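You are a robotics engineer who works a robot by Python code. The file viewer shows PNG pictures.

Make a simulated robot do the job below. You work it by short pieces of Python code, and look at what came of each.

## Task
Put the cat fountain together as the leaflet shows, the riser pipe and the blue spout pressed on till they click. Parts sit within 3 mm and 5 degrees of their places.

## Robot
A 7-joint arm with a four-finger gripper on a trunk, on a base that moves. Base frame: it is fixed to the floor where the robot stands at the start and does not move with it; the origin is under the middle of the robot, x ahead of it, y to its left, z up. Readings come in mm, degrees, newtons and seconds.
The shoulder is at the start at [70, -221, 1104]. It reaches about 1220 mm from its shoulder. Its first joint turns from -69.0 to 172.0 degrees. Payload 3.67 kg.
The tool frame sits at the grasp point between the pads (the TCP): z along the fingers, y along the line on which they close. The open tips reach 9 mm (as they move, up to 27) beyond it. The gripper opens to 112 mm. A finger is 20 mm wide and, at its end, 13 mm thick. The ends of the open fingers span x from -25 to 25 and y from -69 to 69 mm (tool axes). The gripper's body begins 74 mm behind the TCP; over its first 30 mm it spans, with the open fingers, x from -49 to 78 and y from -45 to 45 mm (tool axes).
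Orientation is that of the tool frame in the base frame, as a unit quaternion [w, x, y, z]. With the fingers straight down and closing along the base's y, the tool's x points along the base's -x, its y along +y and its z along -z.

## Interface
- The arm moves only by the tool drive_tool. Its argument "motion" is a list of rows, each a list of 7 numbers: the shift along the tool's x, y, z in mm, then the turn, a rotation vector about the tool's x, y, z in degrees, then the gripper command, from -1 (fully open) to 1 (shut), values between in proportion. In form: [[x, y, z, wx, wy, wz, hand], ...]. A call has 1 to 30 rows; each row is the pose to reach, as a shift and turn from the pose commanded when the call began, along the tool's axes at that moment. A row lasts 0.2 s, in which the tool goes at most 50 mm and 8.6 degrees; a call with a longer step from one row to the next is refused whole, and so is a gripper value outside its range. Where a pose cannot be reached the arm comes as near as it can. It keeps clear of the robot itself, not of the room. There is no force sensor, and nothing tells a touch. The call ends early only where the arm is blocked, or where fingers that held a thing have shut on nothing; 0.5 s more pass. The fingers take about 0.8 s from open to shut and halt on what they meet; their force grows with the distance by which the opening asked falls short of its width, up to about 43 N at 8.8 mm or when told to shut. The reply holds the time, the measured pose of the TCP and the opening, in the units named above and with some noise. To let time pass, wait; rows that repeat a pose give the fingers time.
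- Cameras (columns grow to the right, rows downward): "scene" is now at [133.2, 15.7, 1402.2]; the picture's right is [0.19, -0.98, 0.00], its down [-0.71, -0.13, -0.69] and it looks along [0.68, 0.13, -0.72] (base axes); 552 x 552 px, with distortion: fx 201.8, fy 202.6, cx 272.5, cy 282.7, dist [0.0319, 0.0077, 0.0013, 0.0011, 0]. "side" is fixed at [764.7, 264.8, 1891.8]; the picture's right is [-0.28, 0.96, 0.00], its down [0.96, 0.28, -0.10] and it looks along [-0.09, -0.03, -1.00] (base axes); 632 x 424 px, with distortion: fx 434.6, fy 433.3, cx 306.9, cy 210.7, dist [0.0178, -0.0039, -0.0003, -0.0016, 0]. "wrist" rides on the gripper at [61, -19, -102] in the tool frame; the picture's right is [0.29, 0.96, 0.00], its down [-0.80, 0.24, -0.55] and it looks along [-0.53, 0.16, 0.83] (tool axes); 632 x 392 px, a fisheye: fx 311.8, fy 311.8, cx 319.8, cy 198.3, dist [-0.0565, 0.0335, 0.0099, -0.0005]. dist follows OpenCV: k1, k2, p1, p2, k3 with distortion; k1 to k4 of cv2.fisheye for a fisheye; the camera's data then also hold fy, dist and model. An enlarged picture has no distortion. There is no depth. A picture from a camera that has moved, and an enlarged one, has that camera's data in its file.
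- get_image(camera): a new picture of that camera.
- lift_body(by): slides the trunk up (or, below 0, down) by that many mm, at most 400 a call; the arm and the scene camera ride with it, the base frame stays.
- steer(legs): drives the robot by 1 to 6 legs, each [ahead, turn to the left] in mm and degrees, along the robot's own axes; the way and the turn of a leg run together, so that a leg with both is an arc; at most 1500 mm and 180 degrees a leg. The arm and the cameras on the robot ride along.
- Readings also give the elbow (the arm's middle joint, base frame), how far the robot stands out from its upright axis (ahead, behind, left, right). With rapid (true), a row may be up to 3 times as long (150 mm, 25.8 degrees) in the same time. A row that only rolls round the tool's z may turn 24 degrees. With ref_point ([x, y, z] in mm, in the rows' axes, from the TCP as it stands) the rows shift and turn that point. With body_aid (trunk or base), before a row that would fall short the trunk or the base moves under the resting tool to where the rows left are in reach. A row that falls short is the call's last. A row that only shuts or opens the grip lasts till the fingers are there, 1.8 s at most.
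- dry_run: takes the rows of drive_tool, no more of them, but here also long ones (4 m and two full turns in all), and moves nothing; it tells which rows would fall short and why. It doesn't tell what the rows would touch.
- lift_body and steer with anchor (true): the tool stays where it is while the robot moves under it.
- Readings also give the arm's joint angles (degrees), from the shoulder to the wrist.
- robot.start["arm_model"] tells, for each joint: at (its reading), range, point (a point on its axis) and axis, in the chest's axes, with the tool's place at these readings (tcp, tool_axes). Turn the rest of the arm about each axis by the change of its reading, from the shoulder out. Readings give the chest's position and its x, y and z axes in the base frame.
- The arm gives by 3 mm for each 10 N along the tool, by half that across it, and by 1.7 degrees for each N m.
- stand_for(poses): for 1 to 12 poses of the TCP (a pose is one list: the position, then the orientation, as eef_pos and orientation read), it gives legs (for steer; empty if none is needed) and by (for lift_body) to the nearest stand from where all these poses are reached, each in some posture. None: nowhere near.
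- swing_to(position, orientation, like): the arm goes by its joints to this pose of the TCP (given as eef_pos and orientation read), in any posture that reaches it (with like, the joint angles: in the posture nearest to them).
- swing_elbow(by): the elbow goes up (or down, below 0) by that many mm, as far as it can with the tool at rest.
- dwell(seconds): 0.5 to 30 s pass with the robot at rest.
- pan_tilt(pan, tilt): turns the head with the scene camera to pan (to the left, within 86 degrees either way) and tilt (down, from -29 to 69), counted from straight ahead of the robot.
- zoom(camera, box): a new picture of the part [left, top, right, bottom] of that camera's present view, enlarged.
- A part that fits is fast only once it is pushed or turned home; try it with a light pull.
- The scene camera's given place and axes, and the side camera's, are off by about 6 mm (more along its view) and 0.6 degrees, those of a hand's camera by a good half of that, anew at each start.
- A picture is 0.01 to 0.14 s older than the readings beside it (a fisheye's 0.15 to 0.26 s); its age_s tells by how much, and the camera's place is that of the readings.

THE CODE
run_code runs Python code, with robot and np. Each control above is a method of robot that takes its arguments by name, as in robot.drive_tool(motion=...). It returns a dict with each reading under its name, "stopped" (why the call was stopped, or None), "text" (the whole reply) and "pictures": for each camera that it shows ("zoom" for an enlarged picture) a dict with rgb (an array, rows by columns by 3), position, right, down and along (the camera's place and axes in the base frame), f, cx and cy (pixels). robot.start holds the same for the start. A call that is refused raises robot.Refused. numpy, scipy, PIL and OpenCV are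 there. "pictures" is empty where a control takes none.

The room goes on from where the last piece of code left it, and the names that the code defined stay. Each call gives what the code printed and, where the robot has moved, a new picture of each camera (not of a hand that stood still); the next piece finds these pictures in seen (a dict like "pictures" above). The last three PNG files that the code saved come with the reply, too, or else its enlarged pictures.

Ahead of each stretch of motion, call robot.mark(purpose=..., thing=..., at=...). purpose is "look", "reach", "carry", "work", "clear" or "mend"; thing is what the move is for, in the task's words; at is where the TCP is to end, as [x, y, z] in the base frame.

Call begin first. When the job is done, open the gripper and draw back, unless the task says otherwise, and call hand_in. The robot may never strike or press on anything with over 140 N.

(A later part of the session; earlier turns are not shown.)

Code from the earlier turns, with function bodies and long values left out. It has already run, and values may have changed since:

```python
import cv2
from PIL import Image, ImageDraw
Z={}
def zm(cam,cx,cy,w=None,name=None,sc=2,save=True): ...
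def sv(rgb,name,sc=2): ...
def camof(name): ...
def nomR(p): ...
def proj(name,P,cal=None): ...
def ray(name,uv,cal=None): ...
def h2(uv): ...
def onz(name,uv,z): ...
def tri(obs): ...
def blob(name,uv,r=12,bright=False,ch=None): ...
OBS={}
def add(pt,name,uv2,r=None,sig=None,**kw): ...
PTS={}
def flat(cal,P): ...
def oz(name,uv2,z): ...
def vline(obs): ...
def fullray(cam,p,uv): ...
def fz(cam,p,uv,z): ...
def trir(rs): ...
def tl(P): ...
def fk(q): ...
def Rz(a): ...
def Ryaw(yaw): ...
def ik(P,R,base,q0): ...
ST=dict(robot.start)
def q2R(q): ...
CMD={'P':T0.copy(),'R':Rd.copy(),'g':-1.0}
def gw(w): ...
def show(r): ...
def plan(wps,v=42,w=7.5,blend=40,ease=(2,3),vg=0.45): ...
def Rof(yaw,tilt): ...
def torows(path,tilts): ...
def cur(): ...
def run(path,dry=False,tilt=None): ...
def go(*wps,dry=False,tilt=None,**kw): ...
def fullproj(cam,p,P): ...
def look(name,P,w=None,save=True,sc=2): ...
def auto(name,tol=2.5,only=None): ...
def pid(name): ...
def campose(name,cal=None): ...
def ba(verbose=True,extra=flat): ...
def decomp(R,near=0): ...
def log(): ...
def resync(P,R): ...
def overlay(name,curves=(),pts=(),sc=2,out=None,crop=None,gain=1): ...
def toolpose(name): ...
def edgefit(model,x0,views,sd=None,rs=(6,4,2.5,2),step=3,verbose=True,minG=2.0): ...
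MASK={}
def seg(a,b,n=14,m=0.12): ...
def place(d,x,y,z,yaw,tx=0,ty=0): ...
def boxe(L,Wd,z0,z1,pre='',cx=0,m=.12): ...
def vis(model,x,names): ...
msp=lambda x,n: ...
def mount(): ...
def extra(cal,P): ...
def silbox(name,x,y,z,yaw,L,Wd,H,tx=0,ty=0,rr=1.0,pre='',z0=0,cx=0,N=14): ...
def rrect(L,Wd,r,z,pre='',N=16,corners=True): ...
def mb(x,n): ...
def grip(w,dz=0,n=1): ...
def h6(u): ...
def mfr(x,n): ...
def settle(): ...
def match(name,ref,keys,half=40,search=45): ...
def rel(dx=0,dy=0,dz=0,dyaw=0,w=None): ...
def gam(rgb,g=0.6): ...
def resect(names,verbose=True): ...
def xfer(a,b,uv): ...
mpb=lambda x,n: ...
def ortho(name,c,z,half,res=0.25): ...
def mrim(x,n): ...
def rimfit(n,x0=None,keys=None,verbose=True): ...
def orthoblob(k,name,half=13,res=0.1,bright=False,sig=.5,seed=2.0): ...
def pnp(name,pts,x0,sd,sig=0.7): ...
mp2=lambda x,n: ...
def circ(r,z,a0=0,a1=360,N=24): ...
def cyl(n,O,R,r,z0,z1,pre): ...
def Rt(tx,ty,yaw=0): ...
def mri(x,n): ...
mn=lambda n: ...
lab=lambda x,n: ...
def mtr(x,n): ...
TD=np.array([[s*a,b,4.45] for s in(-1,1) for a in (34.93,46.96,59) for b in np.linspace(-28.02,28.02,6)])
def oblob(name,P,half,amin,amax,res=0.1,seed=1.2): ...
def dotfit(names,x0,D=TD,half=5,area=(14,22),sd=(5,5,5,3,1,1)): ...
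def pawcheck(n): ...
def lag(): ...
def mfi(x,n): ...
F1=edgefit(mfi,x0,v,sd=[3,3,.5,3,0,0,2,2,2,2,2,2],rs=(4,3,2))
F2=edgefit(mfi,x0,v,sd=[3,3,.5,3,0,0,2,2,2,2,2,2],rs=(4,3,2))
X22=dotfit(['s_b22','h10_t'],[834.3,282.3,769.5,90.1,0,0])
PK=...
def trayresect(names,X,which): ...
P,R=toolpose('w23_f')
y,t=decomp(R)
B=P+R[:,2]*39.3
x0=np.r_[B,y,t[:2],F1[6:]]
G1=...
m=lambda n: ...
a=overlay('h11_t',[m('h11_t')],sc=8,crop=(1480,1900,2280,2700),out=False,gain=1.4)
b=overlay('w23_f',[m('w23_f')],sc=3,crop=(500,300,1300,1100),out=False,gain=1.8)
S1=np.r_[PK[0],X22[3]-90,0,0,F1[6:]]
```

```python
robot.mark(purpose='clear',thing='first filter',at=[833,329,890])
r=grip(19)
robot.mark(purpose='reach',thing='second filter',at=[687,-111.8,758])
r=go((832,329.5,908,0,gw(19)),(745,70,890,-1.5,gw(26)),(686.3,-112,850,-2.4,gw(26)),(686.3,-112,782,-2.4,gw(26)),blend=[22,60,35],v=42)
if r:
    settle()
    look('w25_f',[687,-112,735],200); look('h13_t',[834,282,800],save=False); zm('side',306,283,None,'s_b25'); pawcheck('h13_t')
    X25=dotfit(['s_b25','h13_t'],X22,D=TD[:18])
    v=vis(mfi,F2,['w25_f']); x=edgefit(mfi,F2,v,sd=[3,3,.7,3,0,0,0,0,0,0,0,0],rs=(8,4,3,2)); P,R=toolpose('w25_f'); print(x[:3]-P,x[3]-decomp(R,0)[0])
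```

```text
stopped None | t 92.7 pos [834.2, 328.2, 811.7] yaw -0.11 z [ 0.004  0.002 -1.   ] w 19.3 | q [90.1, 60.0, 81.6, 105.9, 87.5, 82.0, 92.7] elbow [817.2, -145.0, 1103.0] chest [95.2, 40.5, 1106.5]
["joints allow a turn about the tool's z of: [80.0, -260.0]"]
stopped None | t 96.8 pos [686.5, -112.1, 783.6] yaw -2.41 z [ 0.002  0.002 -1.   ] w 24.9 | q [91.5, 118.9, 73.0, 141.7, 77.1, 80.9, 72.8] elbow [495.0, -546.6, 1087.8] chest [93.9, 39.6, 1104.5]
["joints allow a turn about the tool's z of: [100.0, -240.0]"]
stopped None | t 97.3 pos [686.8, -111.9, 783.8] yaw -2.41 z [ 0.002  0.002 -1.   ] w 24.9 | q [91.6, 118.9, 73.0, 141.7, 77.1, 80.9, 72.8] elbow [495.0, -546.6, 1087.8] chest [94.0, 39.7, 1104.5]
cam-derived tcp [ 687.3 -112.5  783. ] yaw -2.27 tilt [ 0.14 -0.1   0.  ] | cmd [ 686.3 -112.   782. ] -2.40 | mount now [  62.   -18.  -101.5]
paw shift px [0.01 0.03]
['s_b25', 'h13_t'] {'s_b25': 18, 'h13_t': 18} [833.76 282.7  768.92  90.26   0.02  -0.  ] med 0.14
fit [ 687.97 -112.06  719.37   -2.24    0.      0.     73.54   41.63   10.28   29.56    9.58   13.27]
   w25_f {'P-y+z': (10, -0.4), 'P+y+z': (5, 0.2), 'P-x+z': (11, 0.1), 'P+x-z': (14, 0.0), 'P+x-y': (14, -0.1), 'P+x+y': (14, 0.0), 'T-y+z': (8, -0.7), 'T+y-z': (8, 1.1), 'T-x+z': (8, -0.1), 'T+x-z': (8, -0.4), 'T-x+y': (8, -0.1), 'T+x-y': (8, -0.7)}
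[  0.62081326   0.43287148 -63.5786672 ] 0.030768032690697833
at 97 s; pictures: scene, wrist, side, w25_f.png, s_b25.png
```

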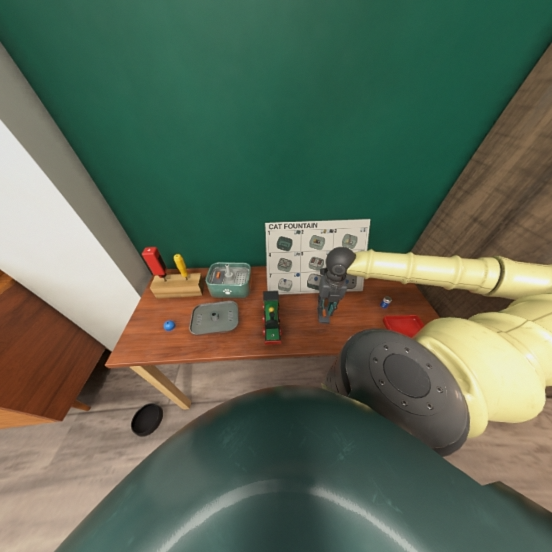

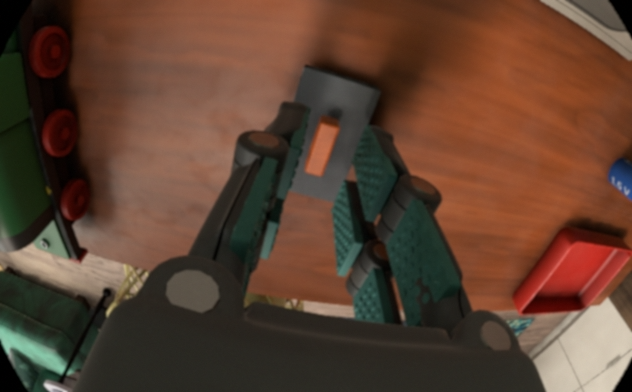

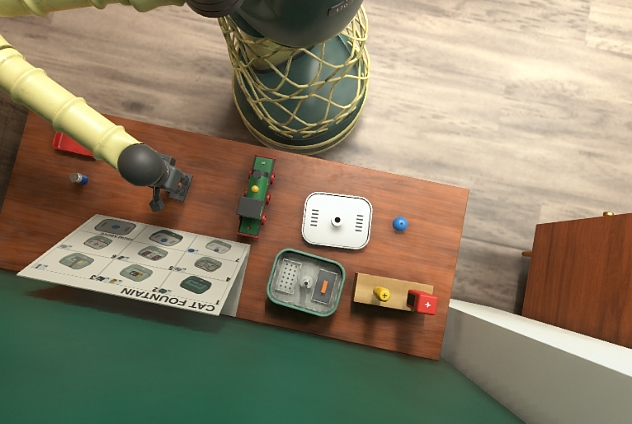

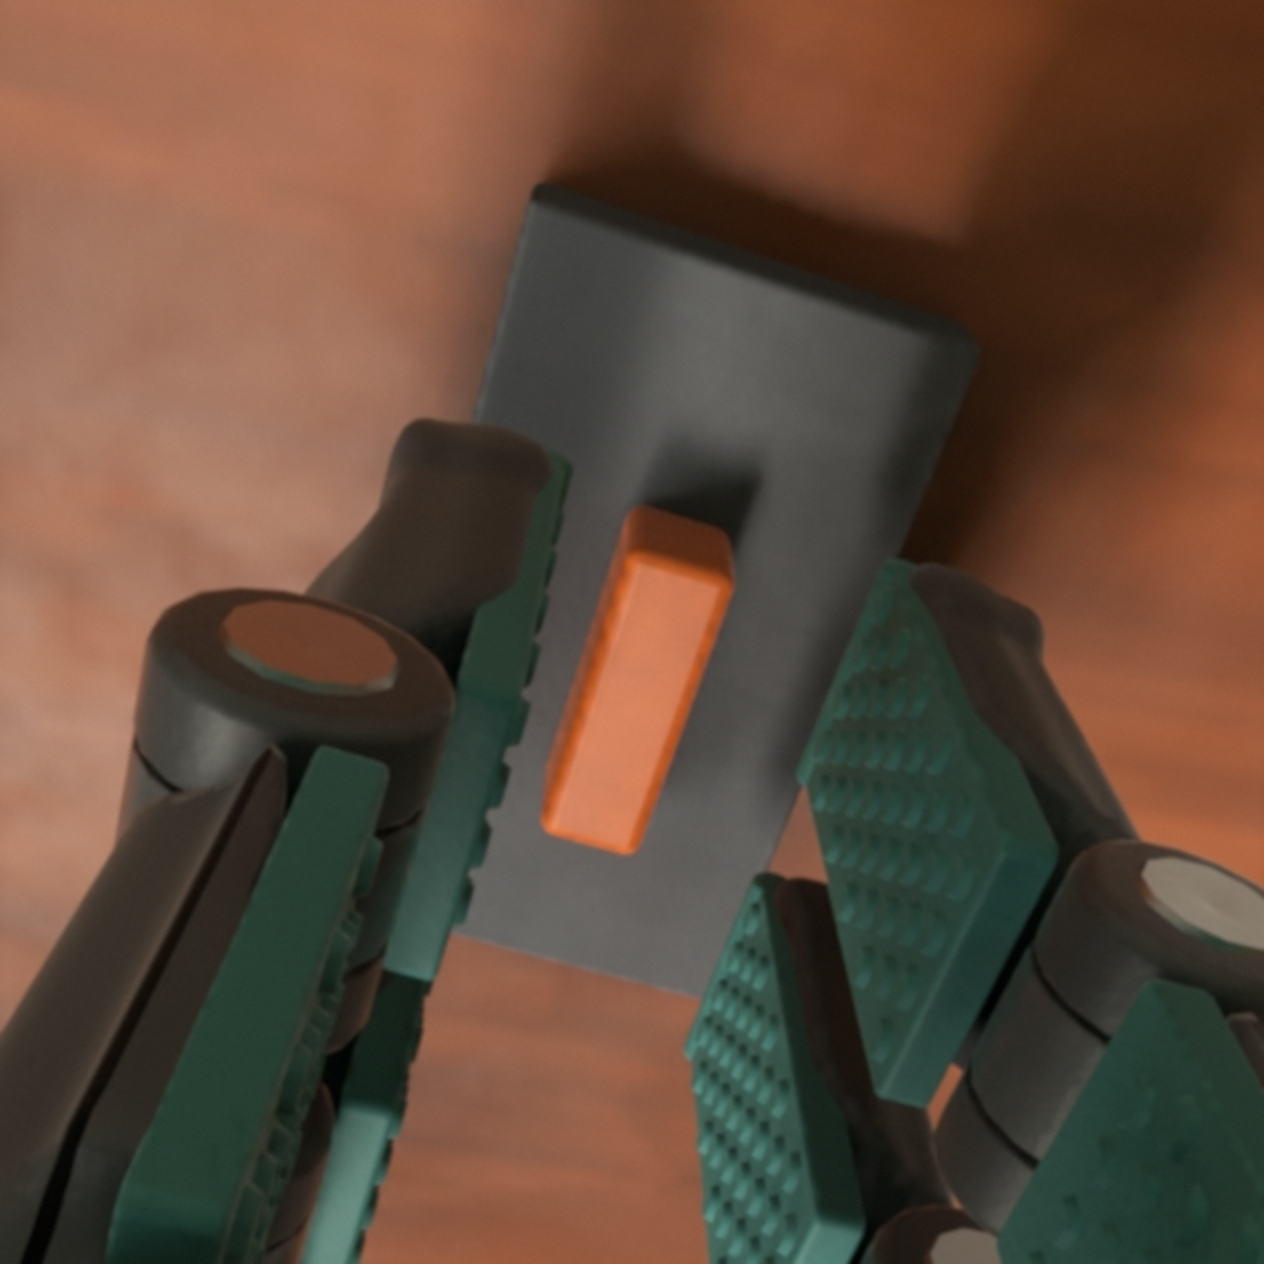

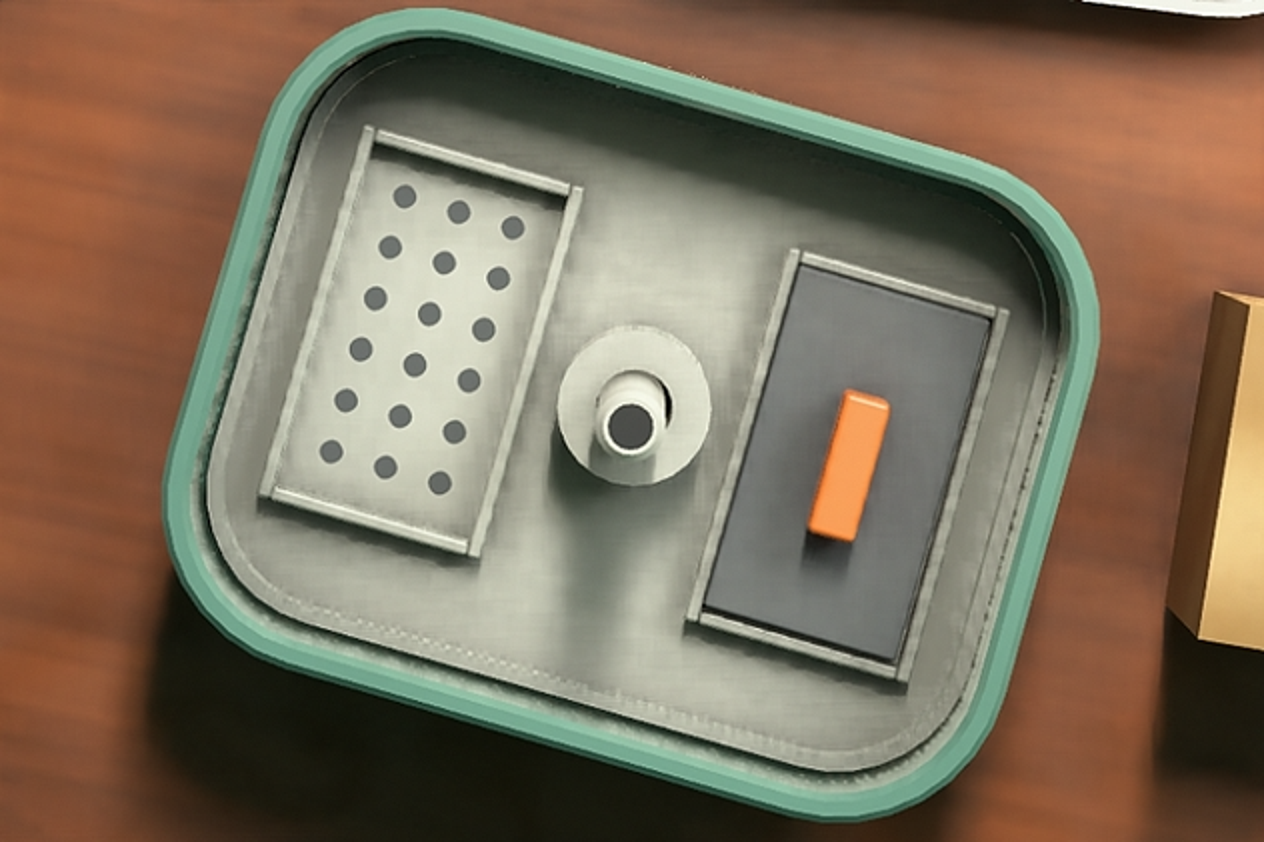

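```python
r=run([rel(.3,.2,-6,0,24),rel(.5,.4,-15,0,21),rel(.5,.4,-22,0,21),rel(.5,.4,-24,0,21)])
r=grip(2); log()
if 6<ST['gripper_width']<14:
    PK=[X25[:3]+Rz(X25[3])@[s*47,0,4] for s in (1,-1)]; print(PK)
    robot.mark(purpose='carry',thing='second filter',at=[834,235.7,812])
    g=CMD['g']
    r=go((690,-111,800,-2.4,g),(735,-60,888,-2,g),(832.8,235.3,888,0.15,g),(832.8,235.3,828,0.15,g),blend=[25,50,28],v=40,ease=(3,3))
    if r:
        settle()
        look('w26_f',[834,262,790],260,False); sv(gam(Z['w26_f']['rgb'],.7),'w26_f'); look('h14_t',[834,262,800]); zm('side',306,283,None,'s_b26'); pawcheck('h14_t')
```

```text
stopped None | t 98.5 pos [687.3, -111.7, 758.1] yaw -2.41 z [ 0.002  0.002 -1.   ] w 21.2 | q [91.0, 118.0, 69.7, 140.8, 74.4, 78.2, 73.4] elbow [502.3, -542.8, 1088.1] chest [94.0, 39.6, 1104.5]
["joints allow a turn about the tool's z of: [100.0, -250.0]"]
stopped None | t 99.0 pos [687.6, -112.1, 757.6] yaw -2.41 z [ 0.     0.002 -1.   ] w 9.9 | q [91.0, 118.0, 69.7, 140.7, 74.4, 78.1, 73.3] elbow [502.3, -542.8, 1088.1] chest [94.0, 39.7, 1104.5]
["joints allow a turn about the tool's z of: [100.0, -250.0]"]
cam-derived tcp [ 687.2 -111.   758.7] yaw -2.29 tilt [ 0.18 -0.04  0.  ] | cmd [ 686.8 -111.6  758. ] -2.40 | mount now [  60.9  -19.6 -103.6]
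[array([833.54324918, 329.70357089, 772.92429564]), array([833.97276775, 235.70455221, 772.92429564])]
stopped None | t 102.7 pos [831.5, 235.8, 828.7] yaw 0.23 z [ 0.008  0.    -1.   ] w 9.9 | q [92.5, 70.6, 80.7, 114.1, 87.5, 83.4, 89.9] elbow [794.0, -239.8, 1106.6] chest [94.3, 39.8, 1104.7]
["joints allow a turn about the tool's z of: [80.0, -260.0]"]
stopped None | t 103.2 pos [831.5, 235.6, 828.7] yaw 0.23 z [ 0.008  0.    -1.   ] w 9.9 | q [92.5, 70.6, 80.7, 114.1, 87.5, 83.4, 89.9] elbow [794.0, -239.8, 1106.6] chest [94.2, 39.8, 1104.7]
cam-derived tcp [831.  235.3 829. ] yaw 0.19 tilt [-0.   -0.45 -0.  ] | cmd [832.8 235.3 828. ] 0.15 | mount now [  61.   -18.2 -102.7]
paw shift px [ 0.08 -0.17]
at 103 s; pictures: scene, wrist, side, w26_f.png, h14_t.png, s_b26.png
```

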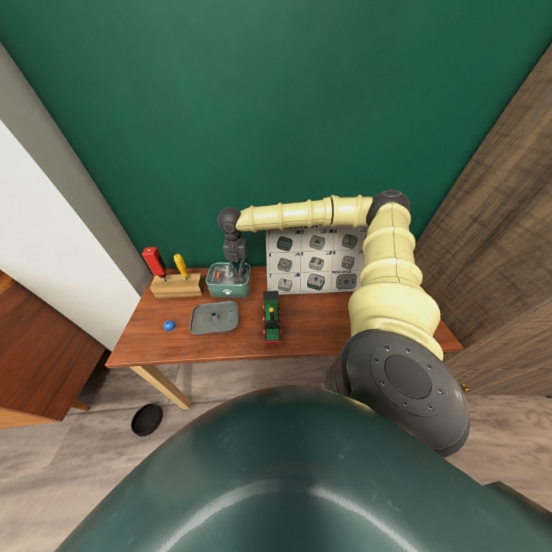

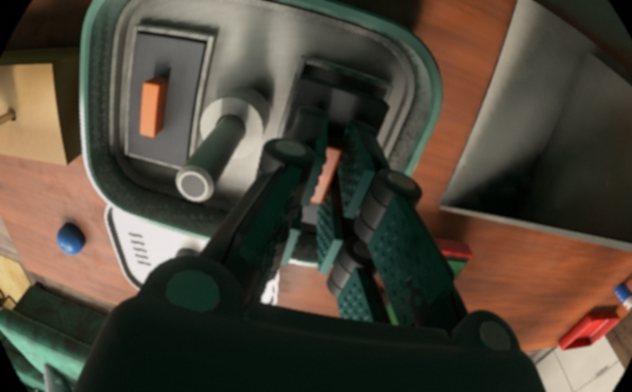

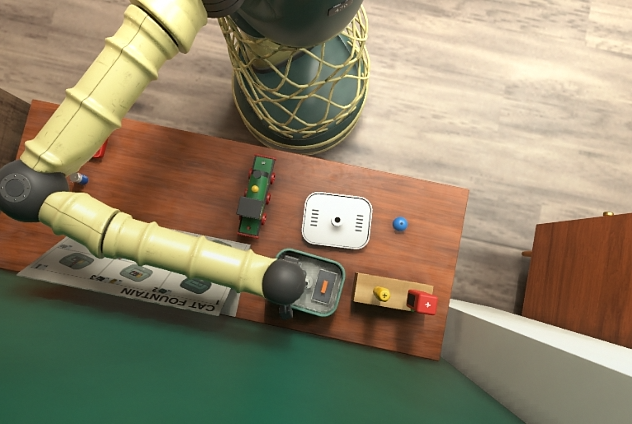

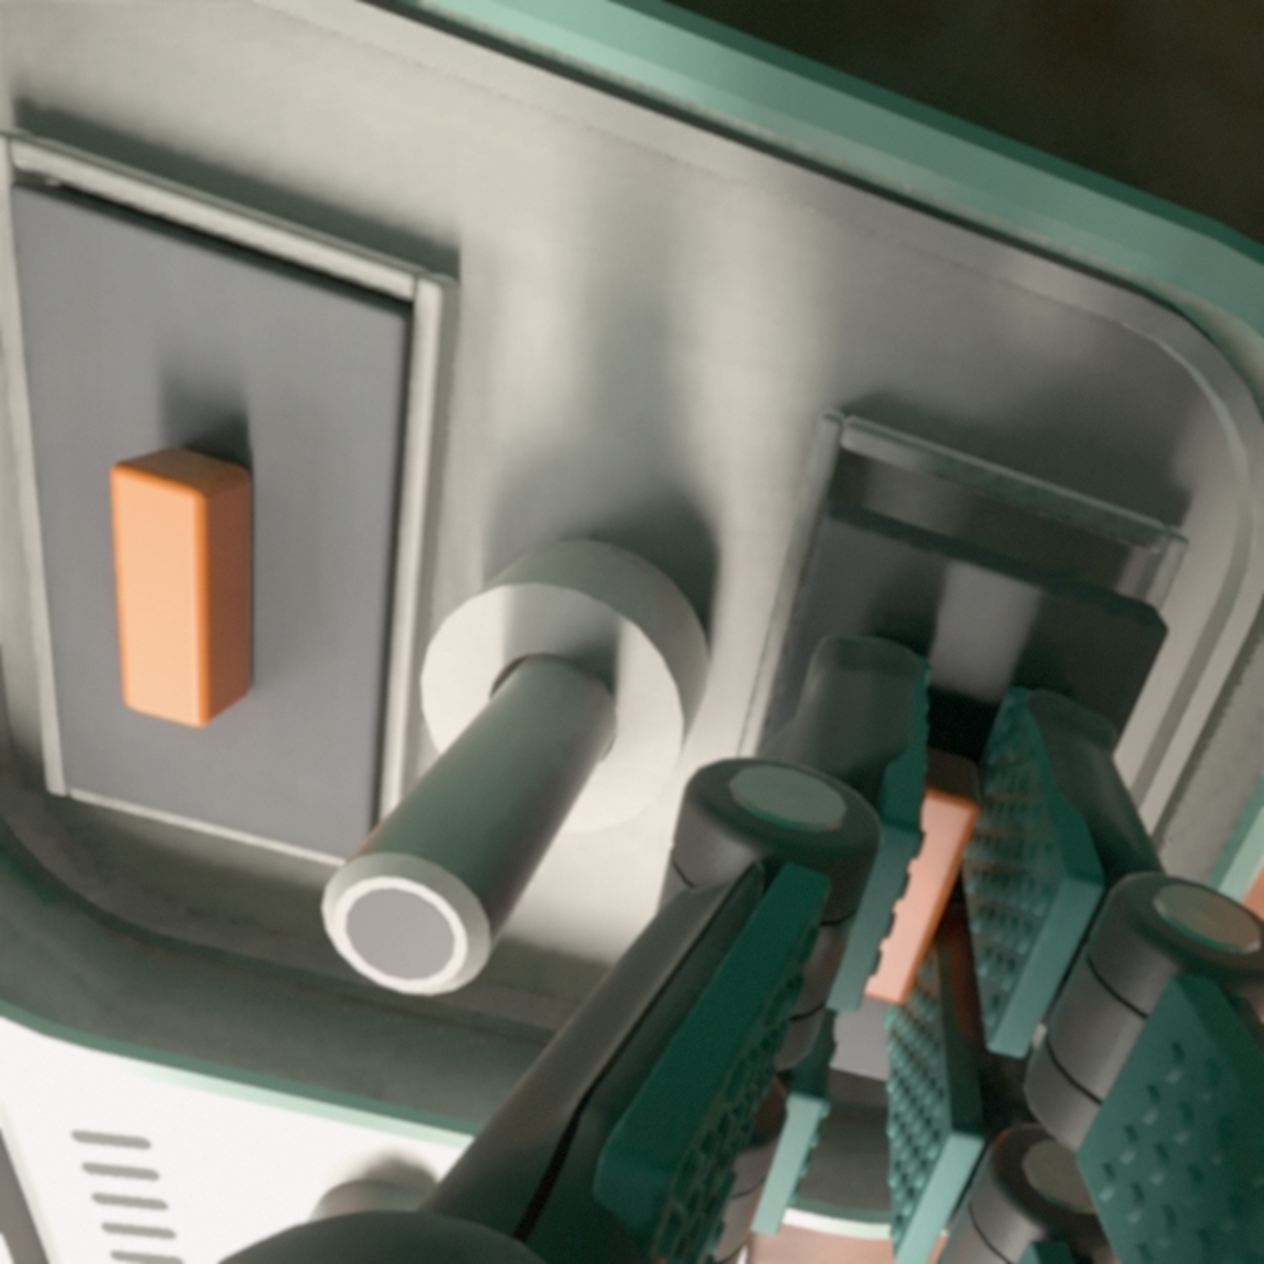

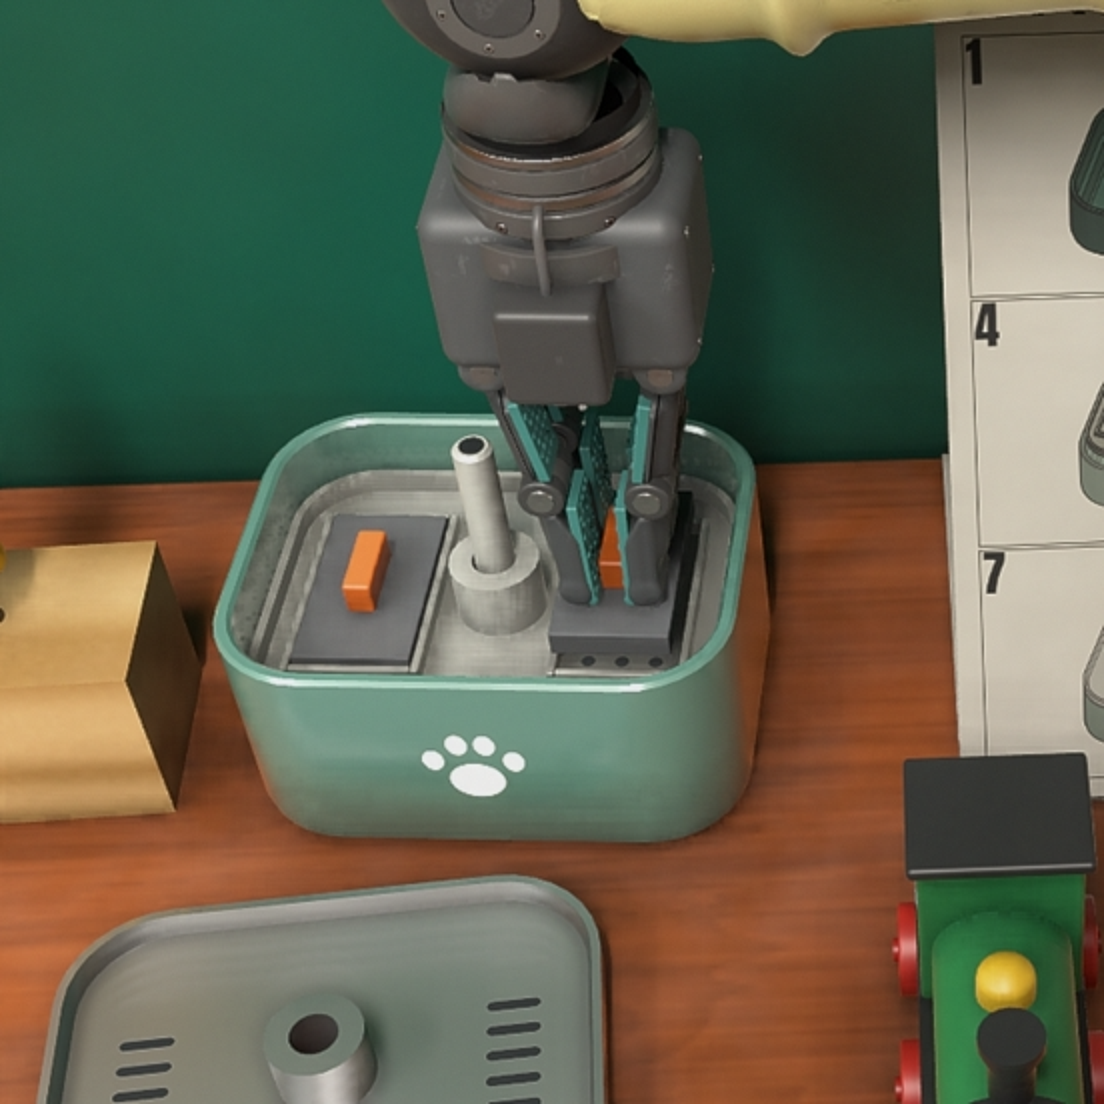

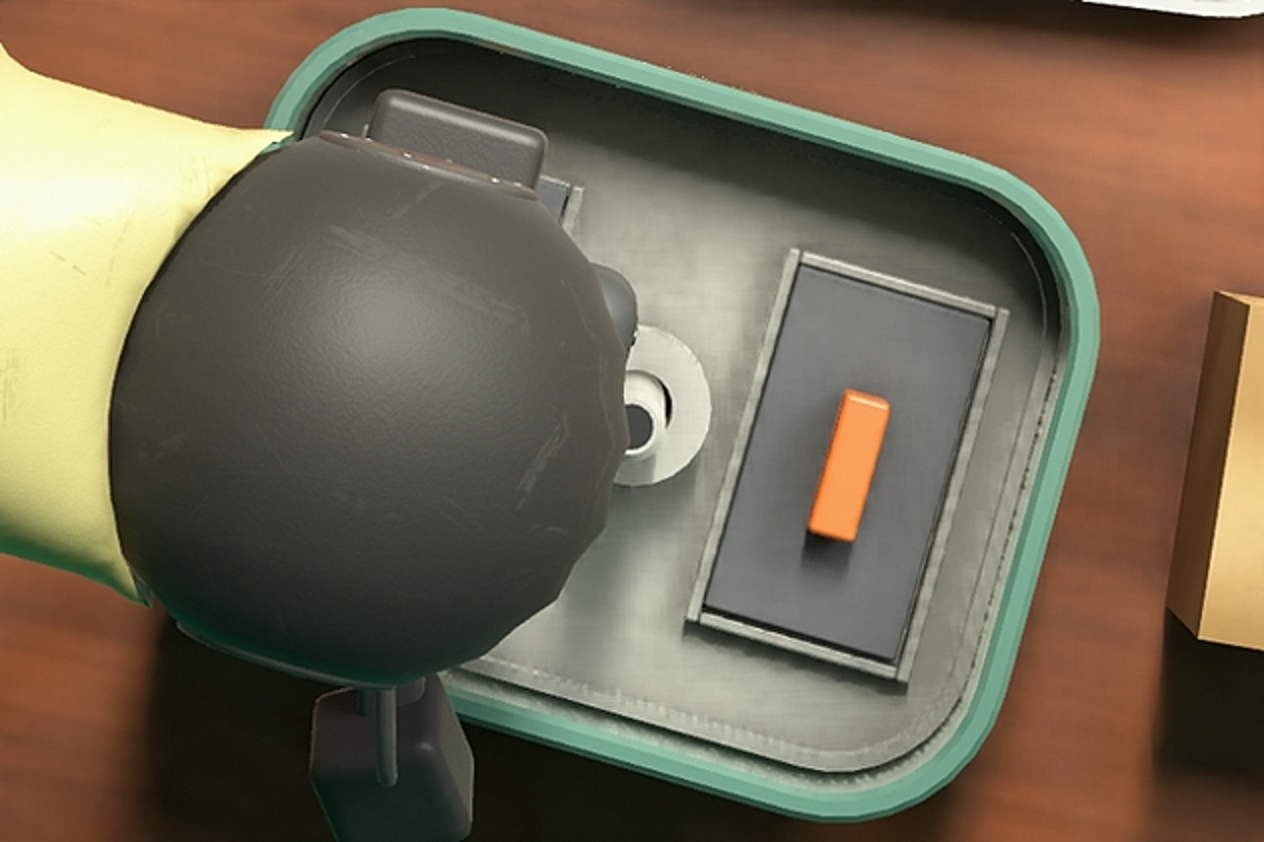

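```python
print([orthoblob(f'lidL{i}','w26_f') for i in range(1,5)])
PTS['rtop']=tri([('s_b25',blob('s_b25',h2((630,426)),16)),('h14_t',blob('h14_t',h2((472,446)),9))]); print(PTS['rtop'])
OBS['rtop']={}; add('rtop','w26_f',(400,934),sig=1.0)
resect(['w26_f'])
P,R=toolpose('w26_f'); y,t=decomp(R); B=P+R[:,2]*39.3; print(B,y,t)
x0=np.r_[B,y,t[:2],F1[6:]]
MASK['h14_t']=[[(510,380),(675,380),(678,500),(668,606),(560,606),(520,500)]]
MASK['w26_f']=[[tuple(xfer('w23_f','w26_f',h2(u))*2) for u in poly] for poly in MASK['w23_f']]
G2=edgefit(mfi,x0,{'w26_f':['P+x-z','P-y+z','P+y+z','P+x-y'],'h14_t':['P-x-z','P-y-z','P+y+z','P+x+z','P-x+y','P+x-y']},sd=[3,3,.5,1,.2,.2,0,0,0,0,0,0],rs=(4,3,2))
print('to go',PK[1]-G2[:3],X25[3]-90-G2[3])
m=lambda n:{k:v for k,v in mfi(G2,n).items() if k[0]=='P'}
fr=place({k:v for k,v in boxe(81.6,49.6,0,0).items() if k[0]=='t'},PK[1][0],PK[1][1],779.5,X25[3]-90)
a=overlay('h14_t',[m('h14_t')],sc=8,crop=(2080,1900,2880,2700),out=False,gain=1.4); b=overlay('w26_f',[m('w26_f'),fr],sc=3,crop=(1080,500,1880,1300),out=False,gain=1.8)
Image.fromarray(np.hstack([a,b])).save('a.png')
```

```text
[array([ 0.2, -0.7]), array([ 0.2, -0.7]), array([ 0.1, -0.7]), array([ 0.1, -0.7])]
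[834.02996554 282.10425433 849.48048205]
w26 [ 0.24  0.73  0.1  -0.    0.02  0.03] cost 0.4 tcp [831.22 235.98 829.15]
[831.50779075 235.98029963 789.85374035] 0.2248174856403864 [-0.00466368 -0.42150844 -0.        ]
fit [830.58 236.12 788.91   0.37  -0.01  -0.43  73.58  41.69  10.13  29.5    9.75  12.98]
   w26_f {'P+x-z': (12, -0.1), 'P-y+z': (1, -0.4), 'P+y+z': (4, 1.0), 'P+x-y': (14, -0.1)}
   h14_t {'P-x-z': (12, 0.3), 'P-y-z': (3, 1.3), 'P+y+z': (3, 0.3), 'P-x+y': (14, -0.2), 'P+x-y': (14, -0.0)}
to go [  3.39198633  -0.41048304 -15.98598947] -0.1071826088637749
at 103 s; pictures: a.png
```

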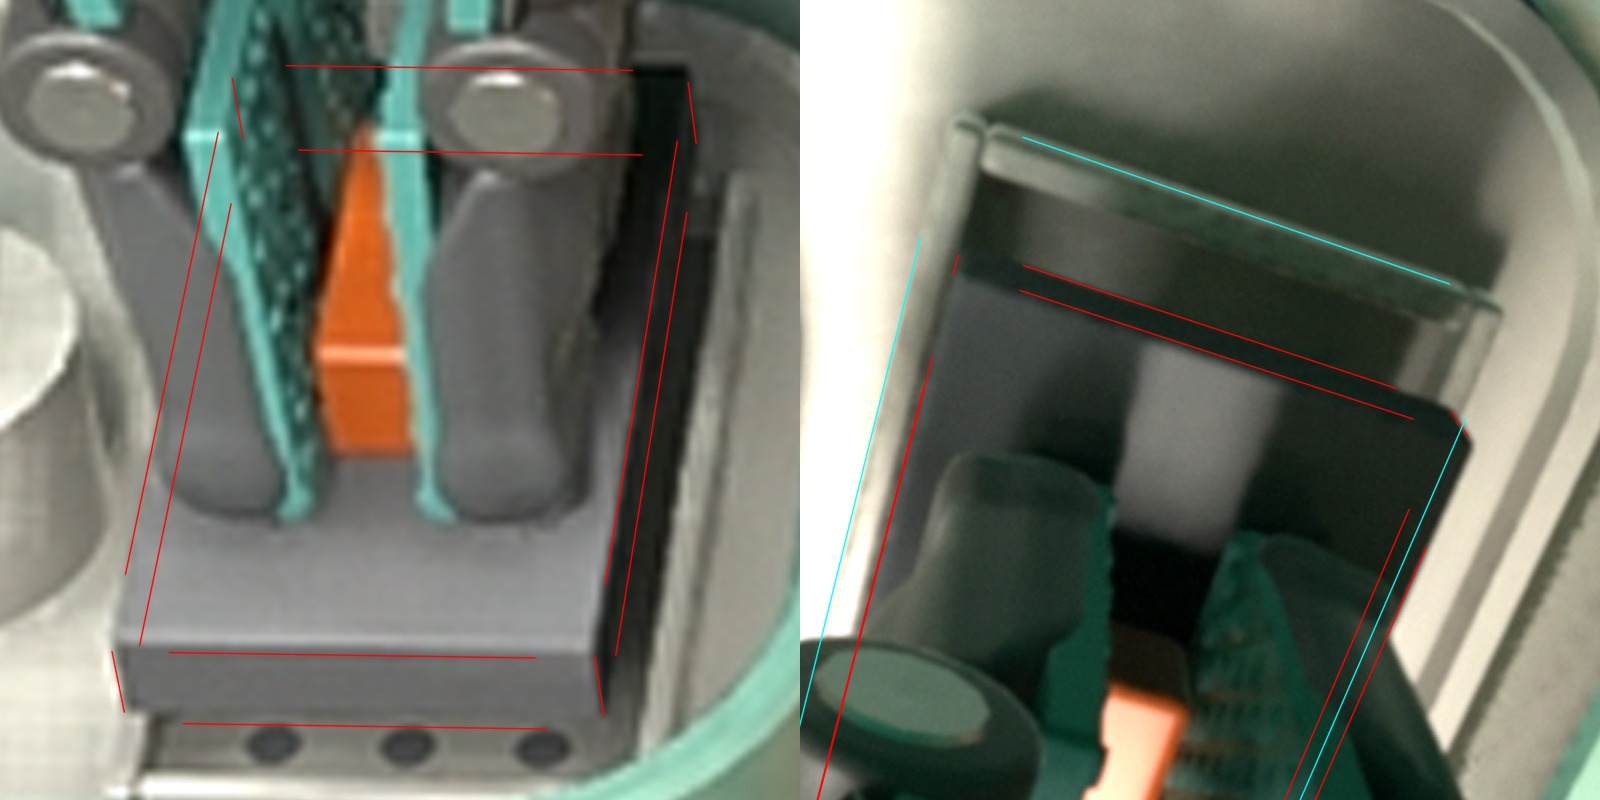

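```python
r=run([rel(1.5,-.2,-2.5),rel(3.1,-.4,-5.5),rel(3.2,-.4,-6.5)]); log()
look('w27_f',[834,262,790],260,False); look('h15_t',[834,262,800],save=False)
print([orthoblob(f'lidL{i}','w27_f') for i in range(1,5)]); match('w27_f','w26_f',['rtop'],36,14); resect(['w27_f'])
P0,R0=toolpose('w26_f'); P,R=toolpose('w27_f'); G=P+R@R0.T@(G2[:3]-P0); print('to go',PK[1]-G)
fr=place({k:v for k,v in boxe(81.6,49.6,0,0).items() if k[0]=='t'},PK[1][0],PK[1][1],779.5,X25[3]-90)
b=overlay('w27_f',[fr],sc=3,crop=(1080,500,1880,1300),out='a',gain=1.8)
```

```text
stopped None | t 104.0 pos [836.4, 235.9, 822.3] yaw 0.23 z [ 0.008  0.    -1.   ] w 9.9 | q [92.2, 70.6, 80.4, 113.4, 87.2, 82.8, 89.4] elbow [793.4, -239.4, 1107.3] chest [94.3, 39.8, 1104.7]
["joints allow a turn about the tool's z of: [80.0, -260.0]"]
cam-derived tcp [837.  235.8 822.8] yaw 0.21 tilt [-0.   -0.47 -0.  ] | cmd [836.  234.9 821.5] 0.15 | mount now [  62.   -18.4 -102.9]
[array([ 3.2, -0.3]), array([ 3.2, -0.3]), array([ 3.1, -0.2]), array([ 3. , -0.3])]
rtop [  0.3 -11.7] 0.98
w27 [-1.36 -0.4   1.01 -0.    0.05  0.02] cost 1.4 tcp [835.52 235.35 823.86]
to go [ -0.9051364    0.2242032  -10.69703518]
at 104 s; pictures: scene, wrist, side, a.png
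```

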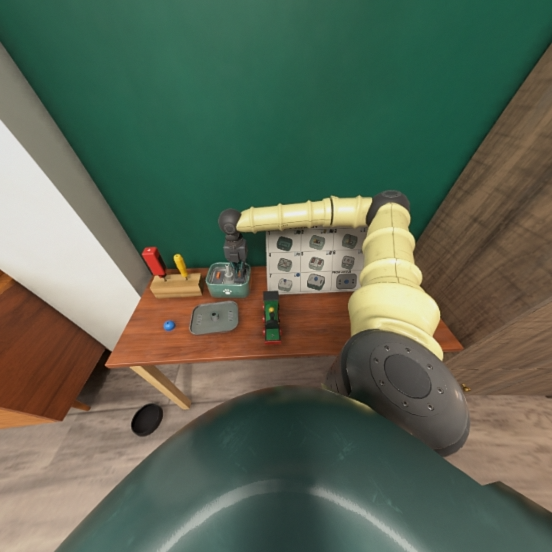

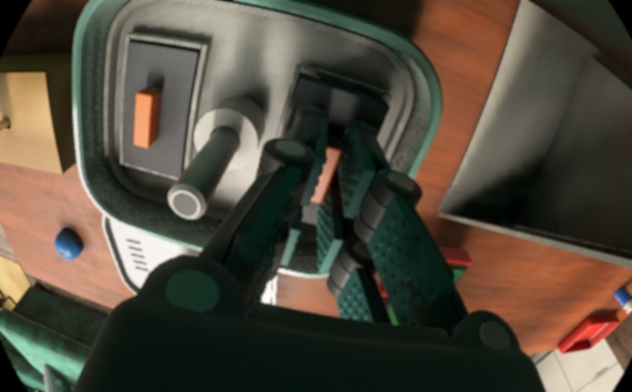

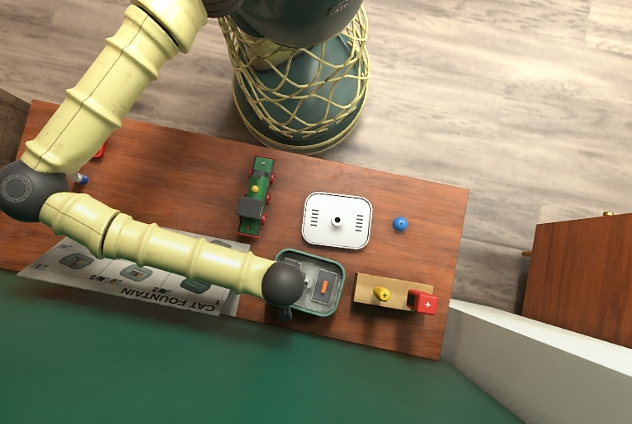

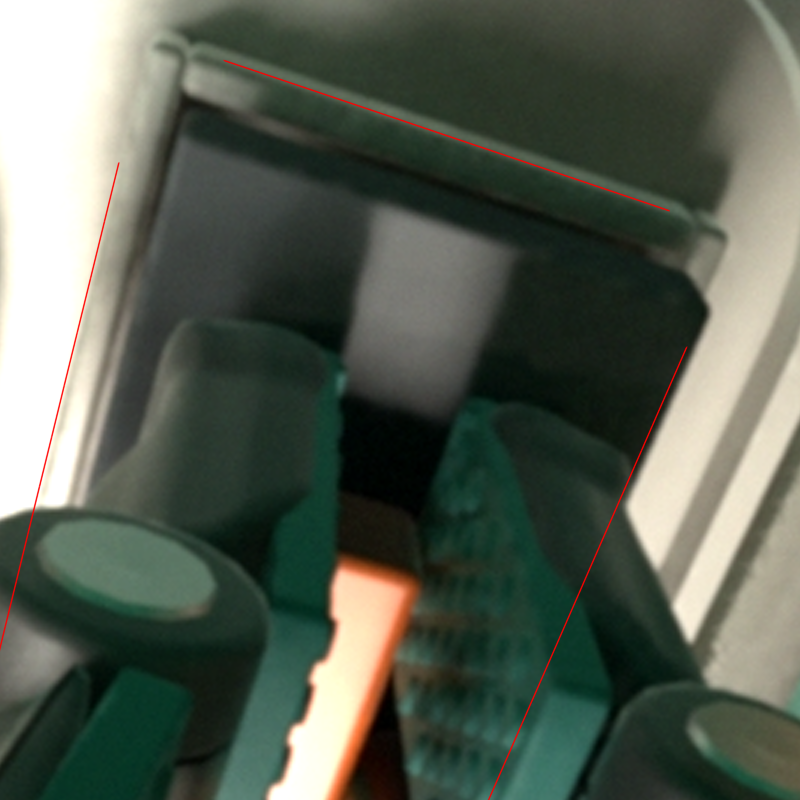

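```python
zm('side',306,283,None,'s_b27',save=False)
def sideshift(a,b,uv2,z,half=9):
    c=oz(a,uv2,z); A=ortho(a,c,z,half,.1); B=ortho(b,c,z,half+8,.1); r=cv2.matchTemplate(B,A,cv2.TM_CCOEFF_NORMED); i,j=np.unravel_index(r.argmax(),r.shape); return np.array([i,j])*.1-8,r.max()
print(sideshift('s_b26','s_b27',(385,95),940,5),sideshift('s_b26','s_b27',(460,745),950,7),sideshift('s_b26','s_b27',(318,765),950,7))
Z.pop('s_tmp',None); Image.fromarray(Z['s_b27']['rgb']).save('a.png')
```

```text
(array([ 4.4, -0.4]), np.float32(0.9203076)) (array([ 0.1, -3.3]), np.float32(0.8175576)) (array([ 3.6, -0.5]), np.float32(0.96485764))
at 104 s; pictures: a.png
```

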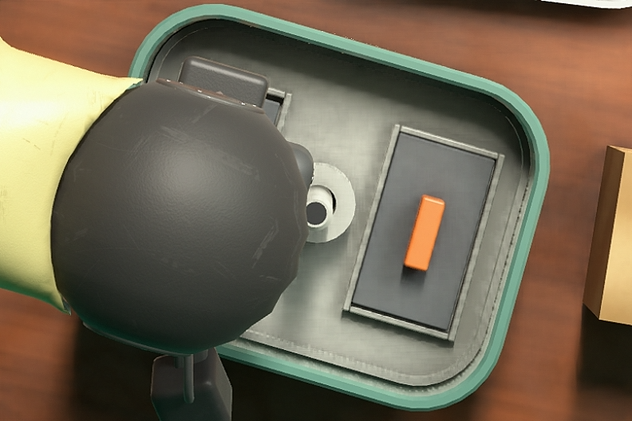

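```python
r=run([rel(-.8,.15,-1),rel(-.9,.15,-3),rel(-.9,.15,-6.5),rel(-.9,.15,-9.3),rel(-.9,.15,-10.5)]); print(lag()); log()
look('w28_f',[850,236,785],150,False); sv(gam(Z['w28_f']['rgb']),'w28_f',1.5); look('h16_t',[834,262,800],save=False); pawcheck('h16_t')
S2=np.r_[PK[1],X25[3]-90,0,0,F1[6:]]
overlay('h16_t',[{k:v for k,v in mfi(S2,'h16_t').items() if k[0]=='P' and '+z' in k}],sc=8,crop=(2080,2000,2880,2800),out='a',gain=1.4)
# lid model
lc=np.mean([PTS[f'lid{s}{i}'] for s in 'LR' for i in range(5)],0); d=PTS['lidL2']-PTS['lidR2']; ly=np.degrees(np.arctan2(d[1],d[0])); print(lc,ly,PTS['lidhole'])
XL=np.array([lc[0],lc[1],719,ly,0,0,180,140,36,18,16,33,7.8])
for n in ['w0_lid']: overlay(n,[mtr(XL,n)])
```

```text
stopped None | t 105.1 pos [836.2, 236.3, 812.1] yaw 0.23 z [ 0.008  0.    -1.   ] w 9.9 | q [91.7, 70.4, 79.8, 113.2, 86.7, 81.9, 89.4] elbow [791.9, -237.6, 1100.8] chest [94.2, 39.7, 1104.7]
["joints allow a turn about the tool's z of: [80.0, -260.0]"]
1.1000000000000227
cam-derived tcp [835.8 235.6 812. ] yaw 0.20 tilt [-0.01 -0.41 -0.  ] | cmd [835.1 235.  811. ] 0.15 | mount now [  61.2  -17.8 -102.2]
paw shift px [-0.06 -0.09]
[659.24477388 316.87910381 729.4554873 ] 99.26238967721397 [659.33237063 316.94824963 752.09534351]
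at 105 s; pictures: scene, wrist, side, w28_f.png, a.png, o_w0_lid.png
```

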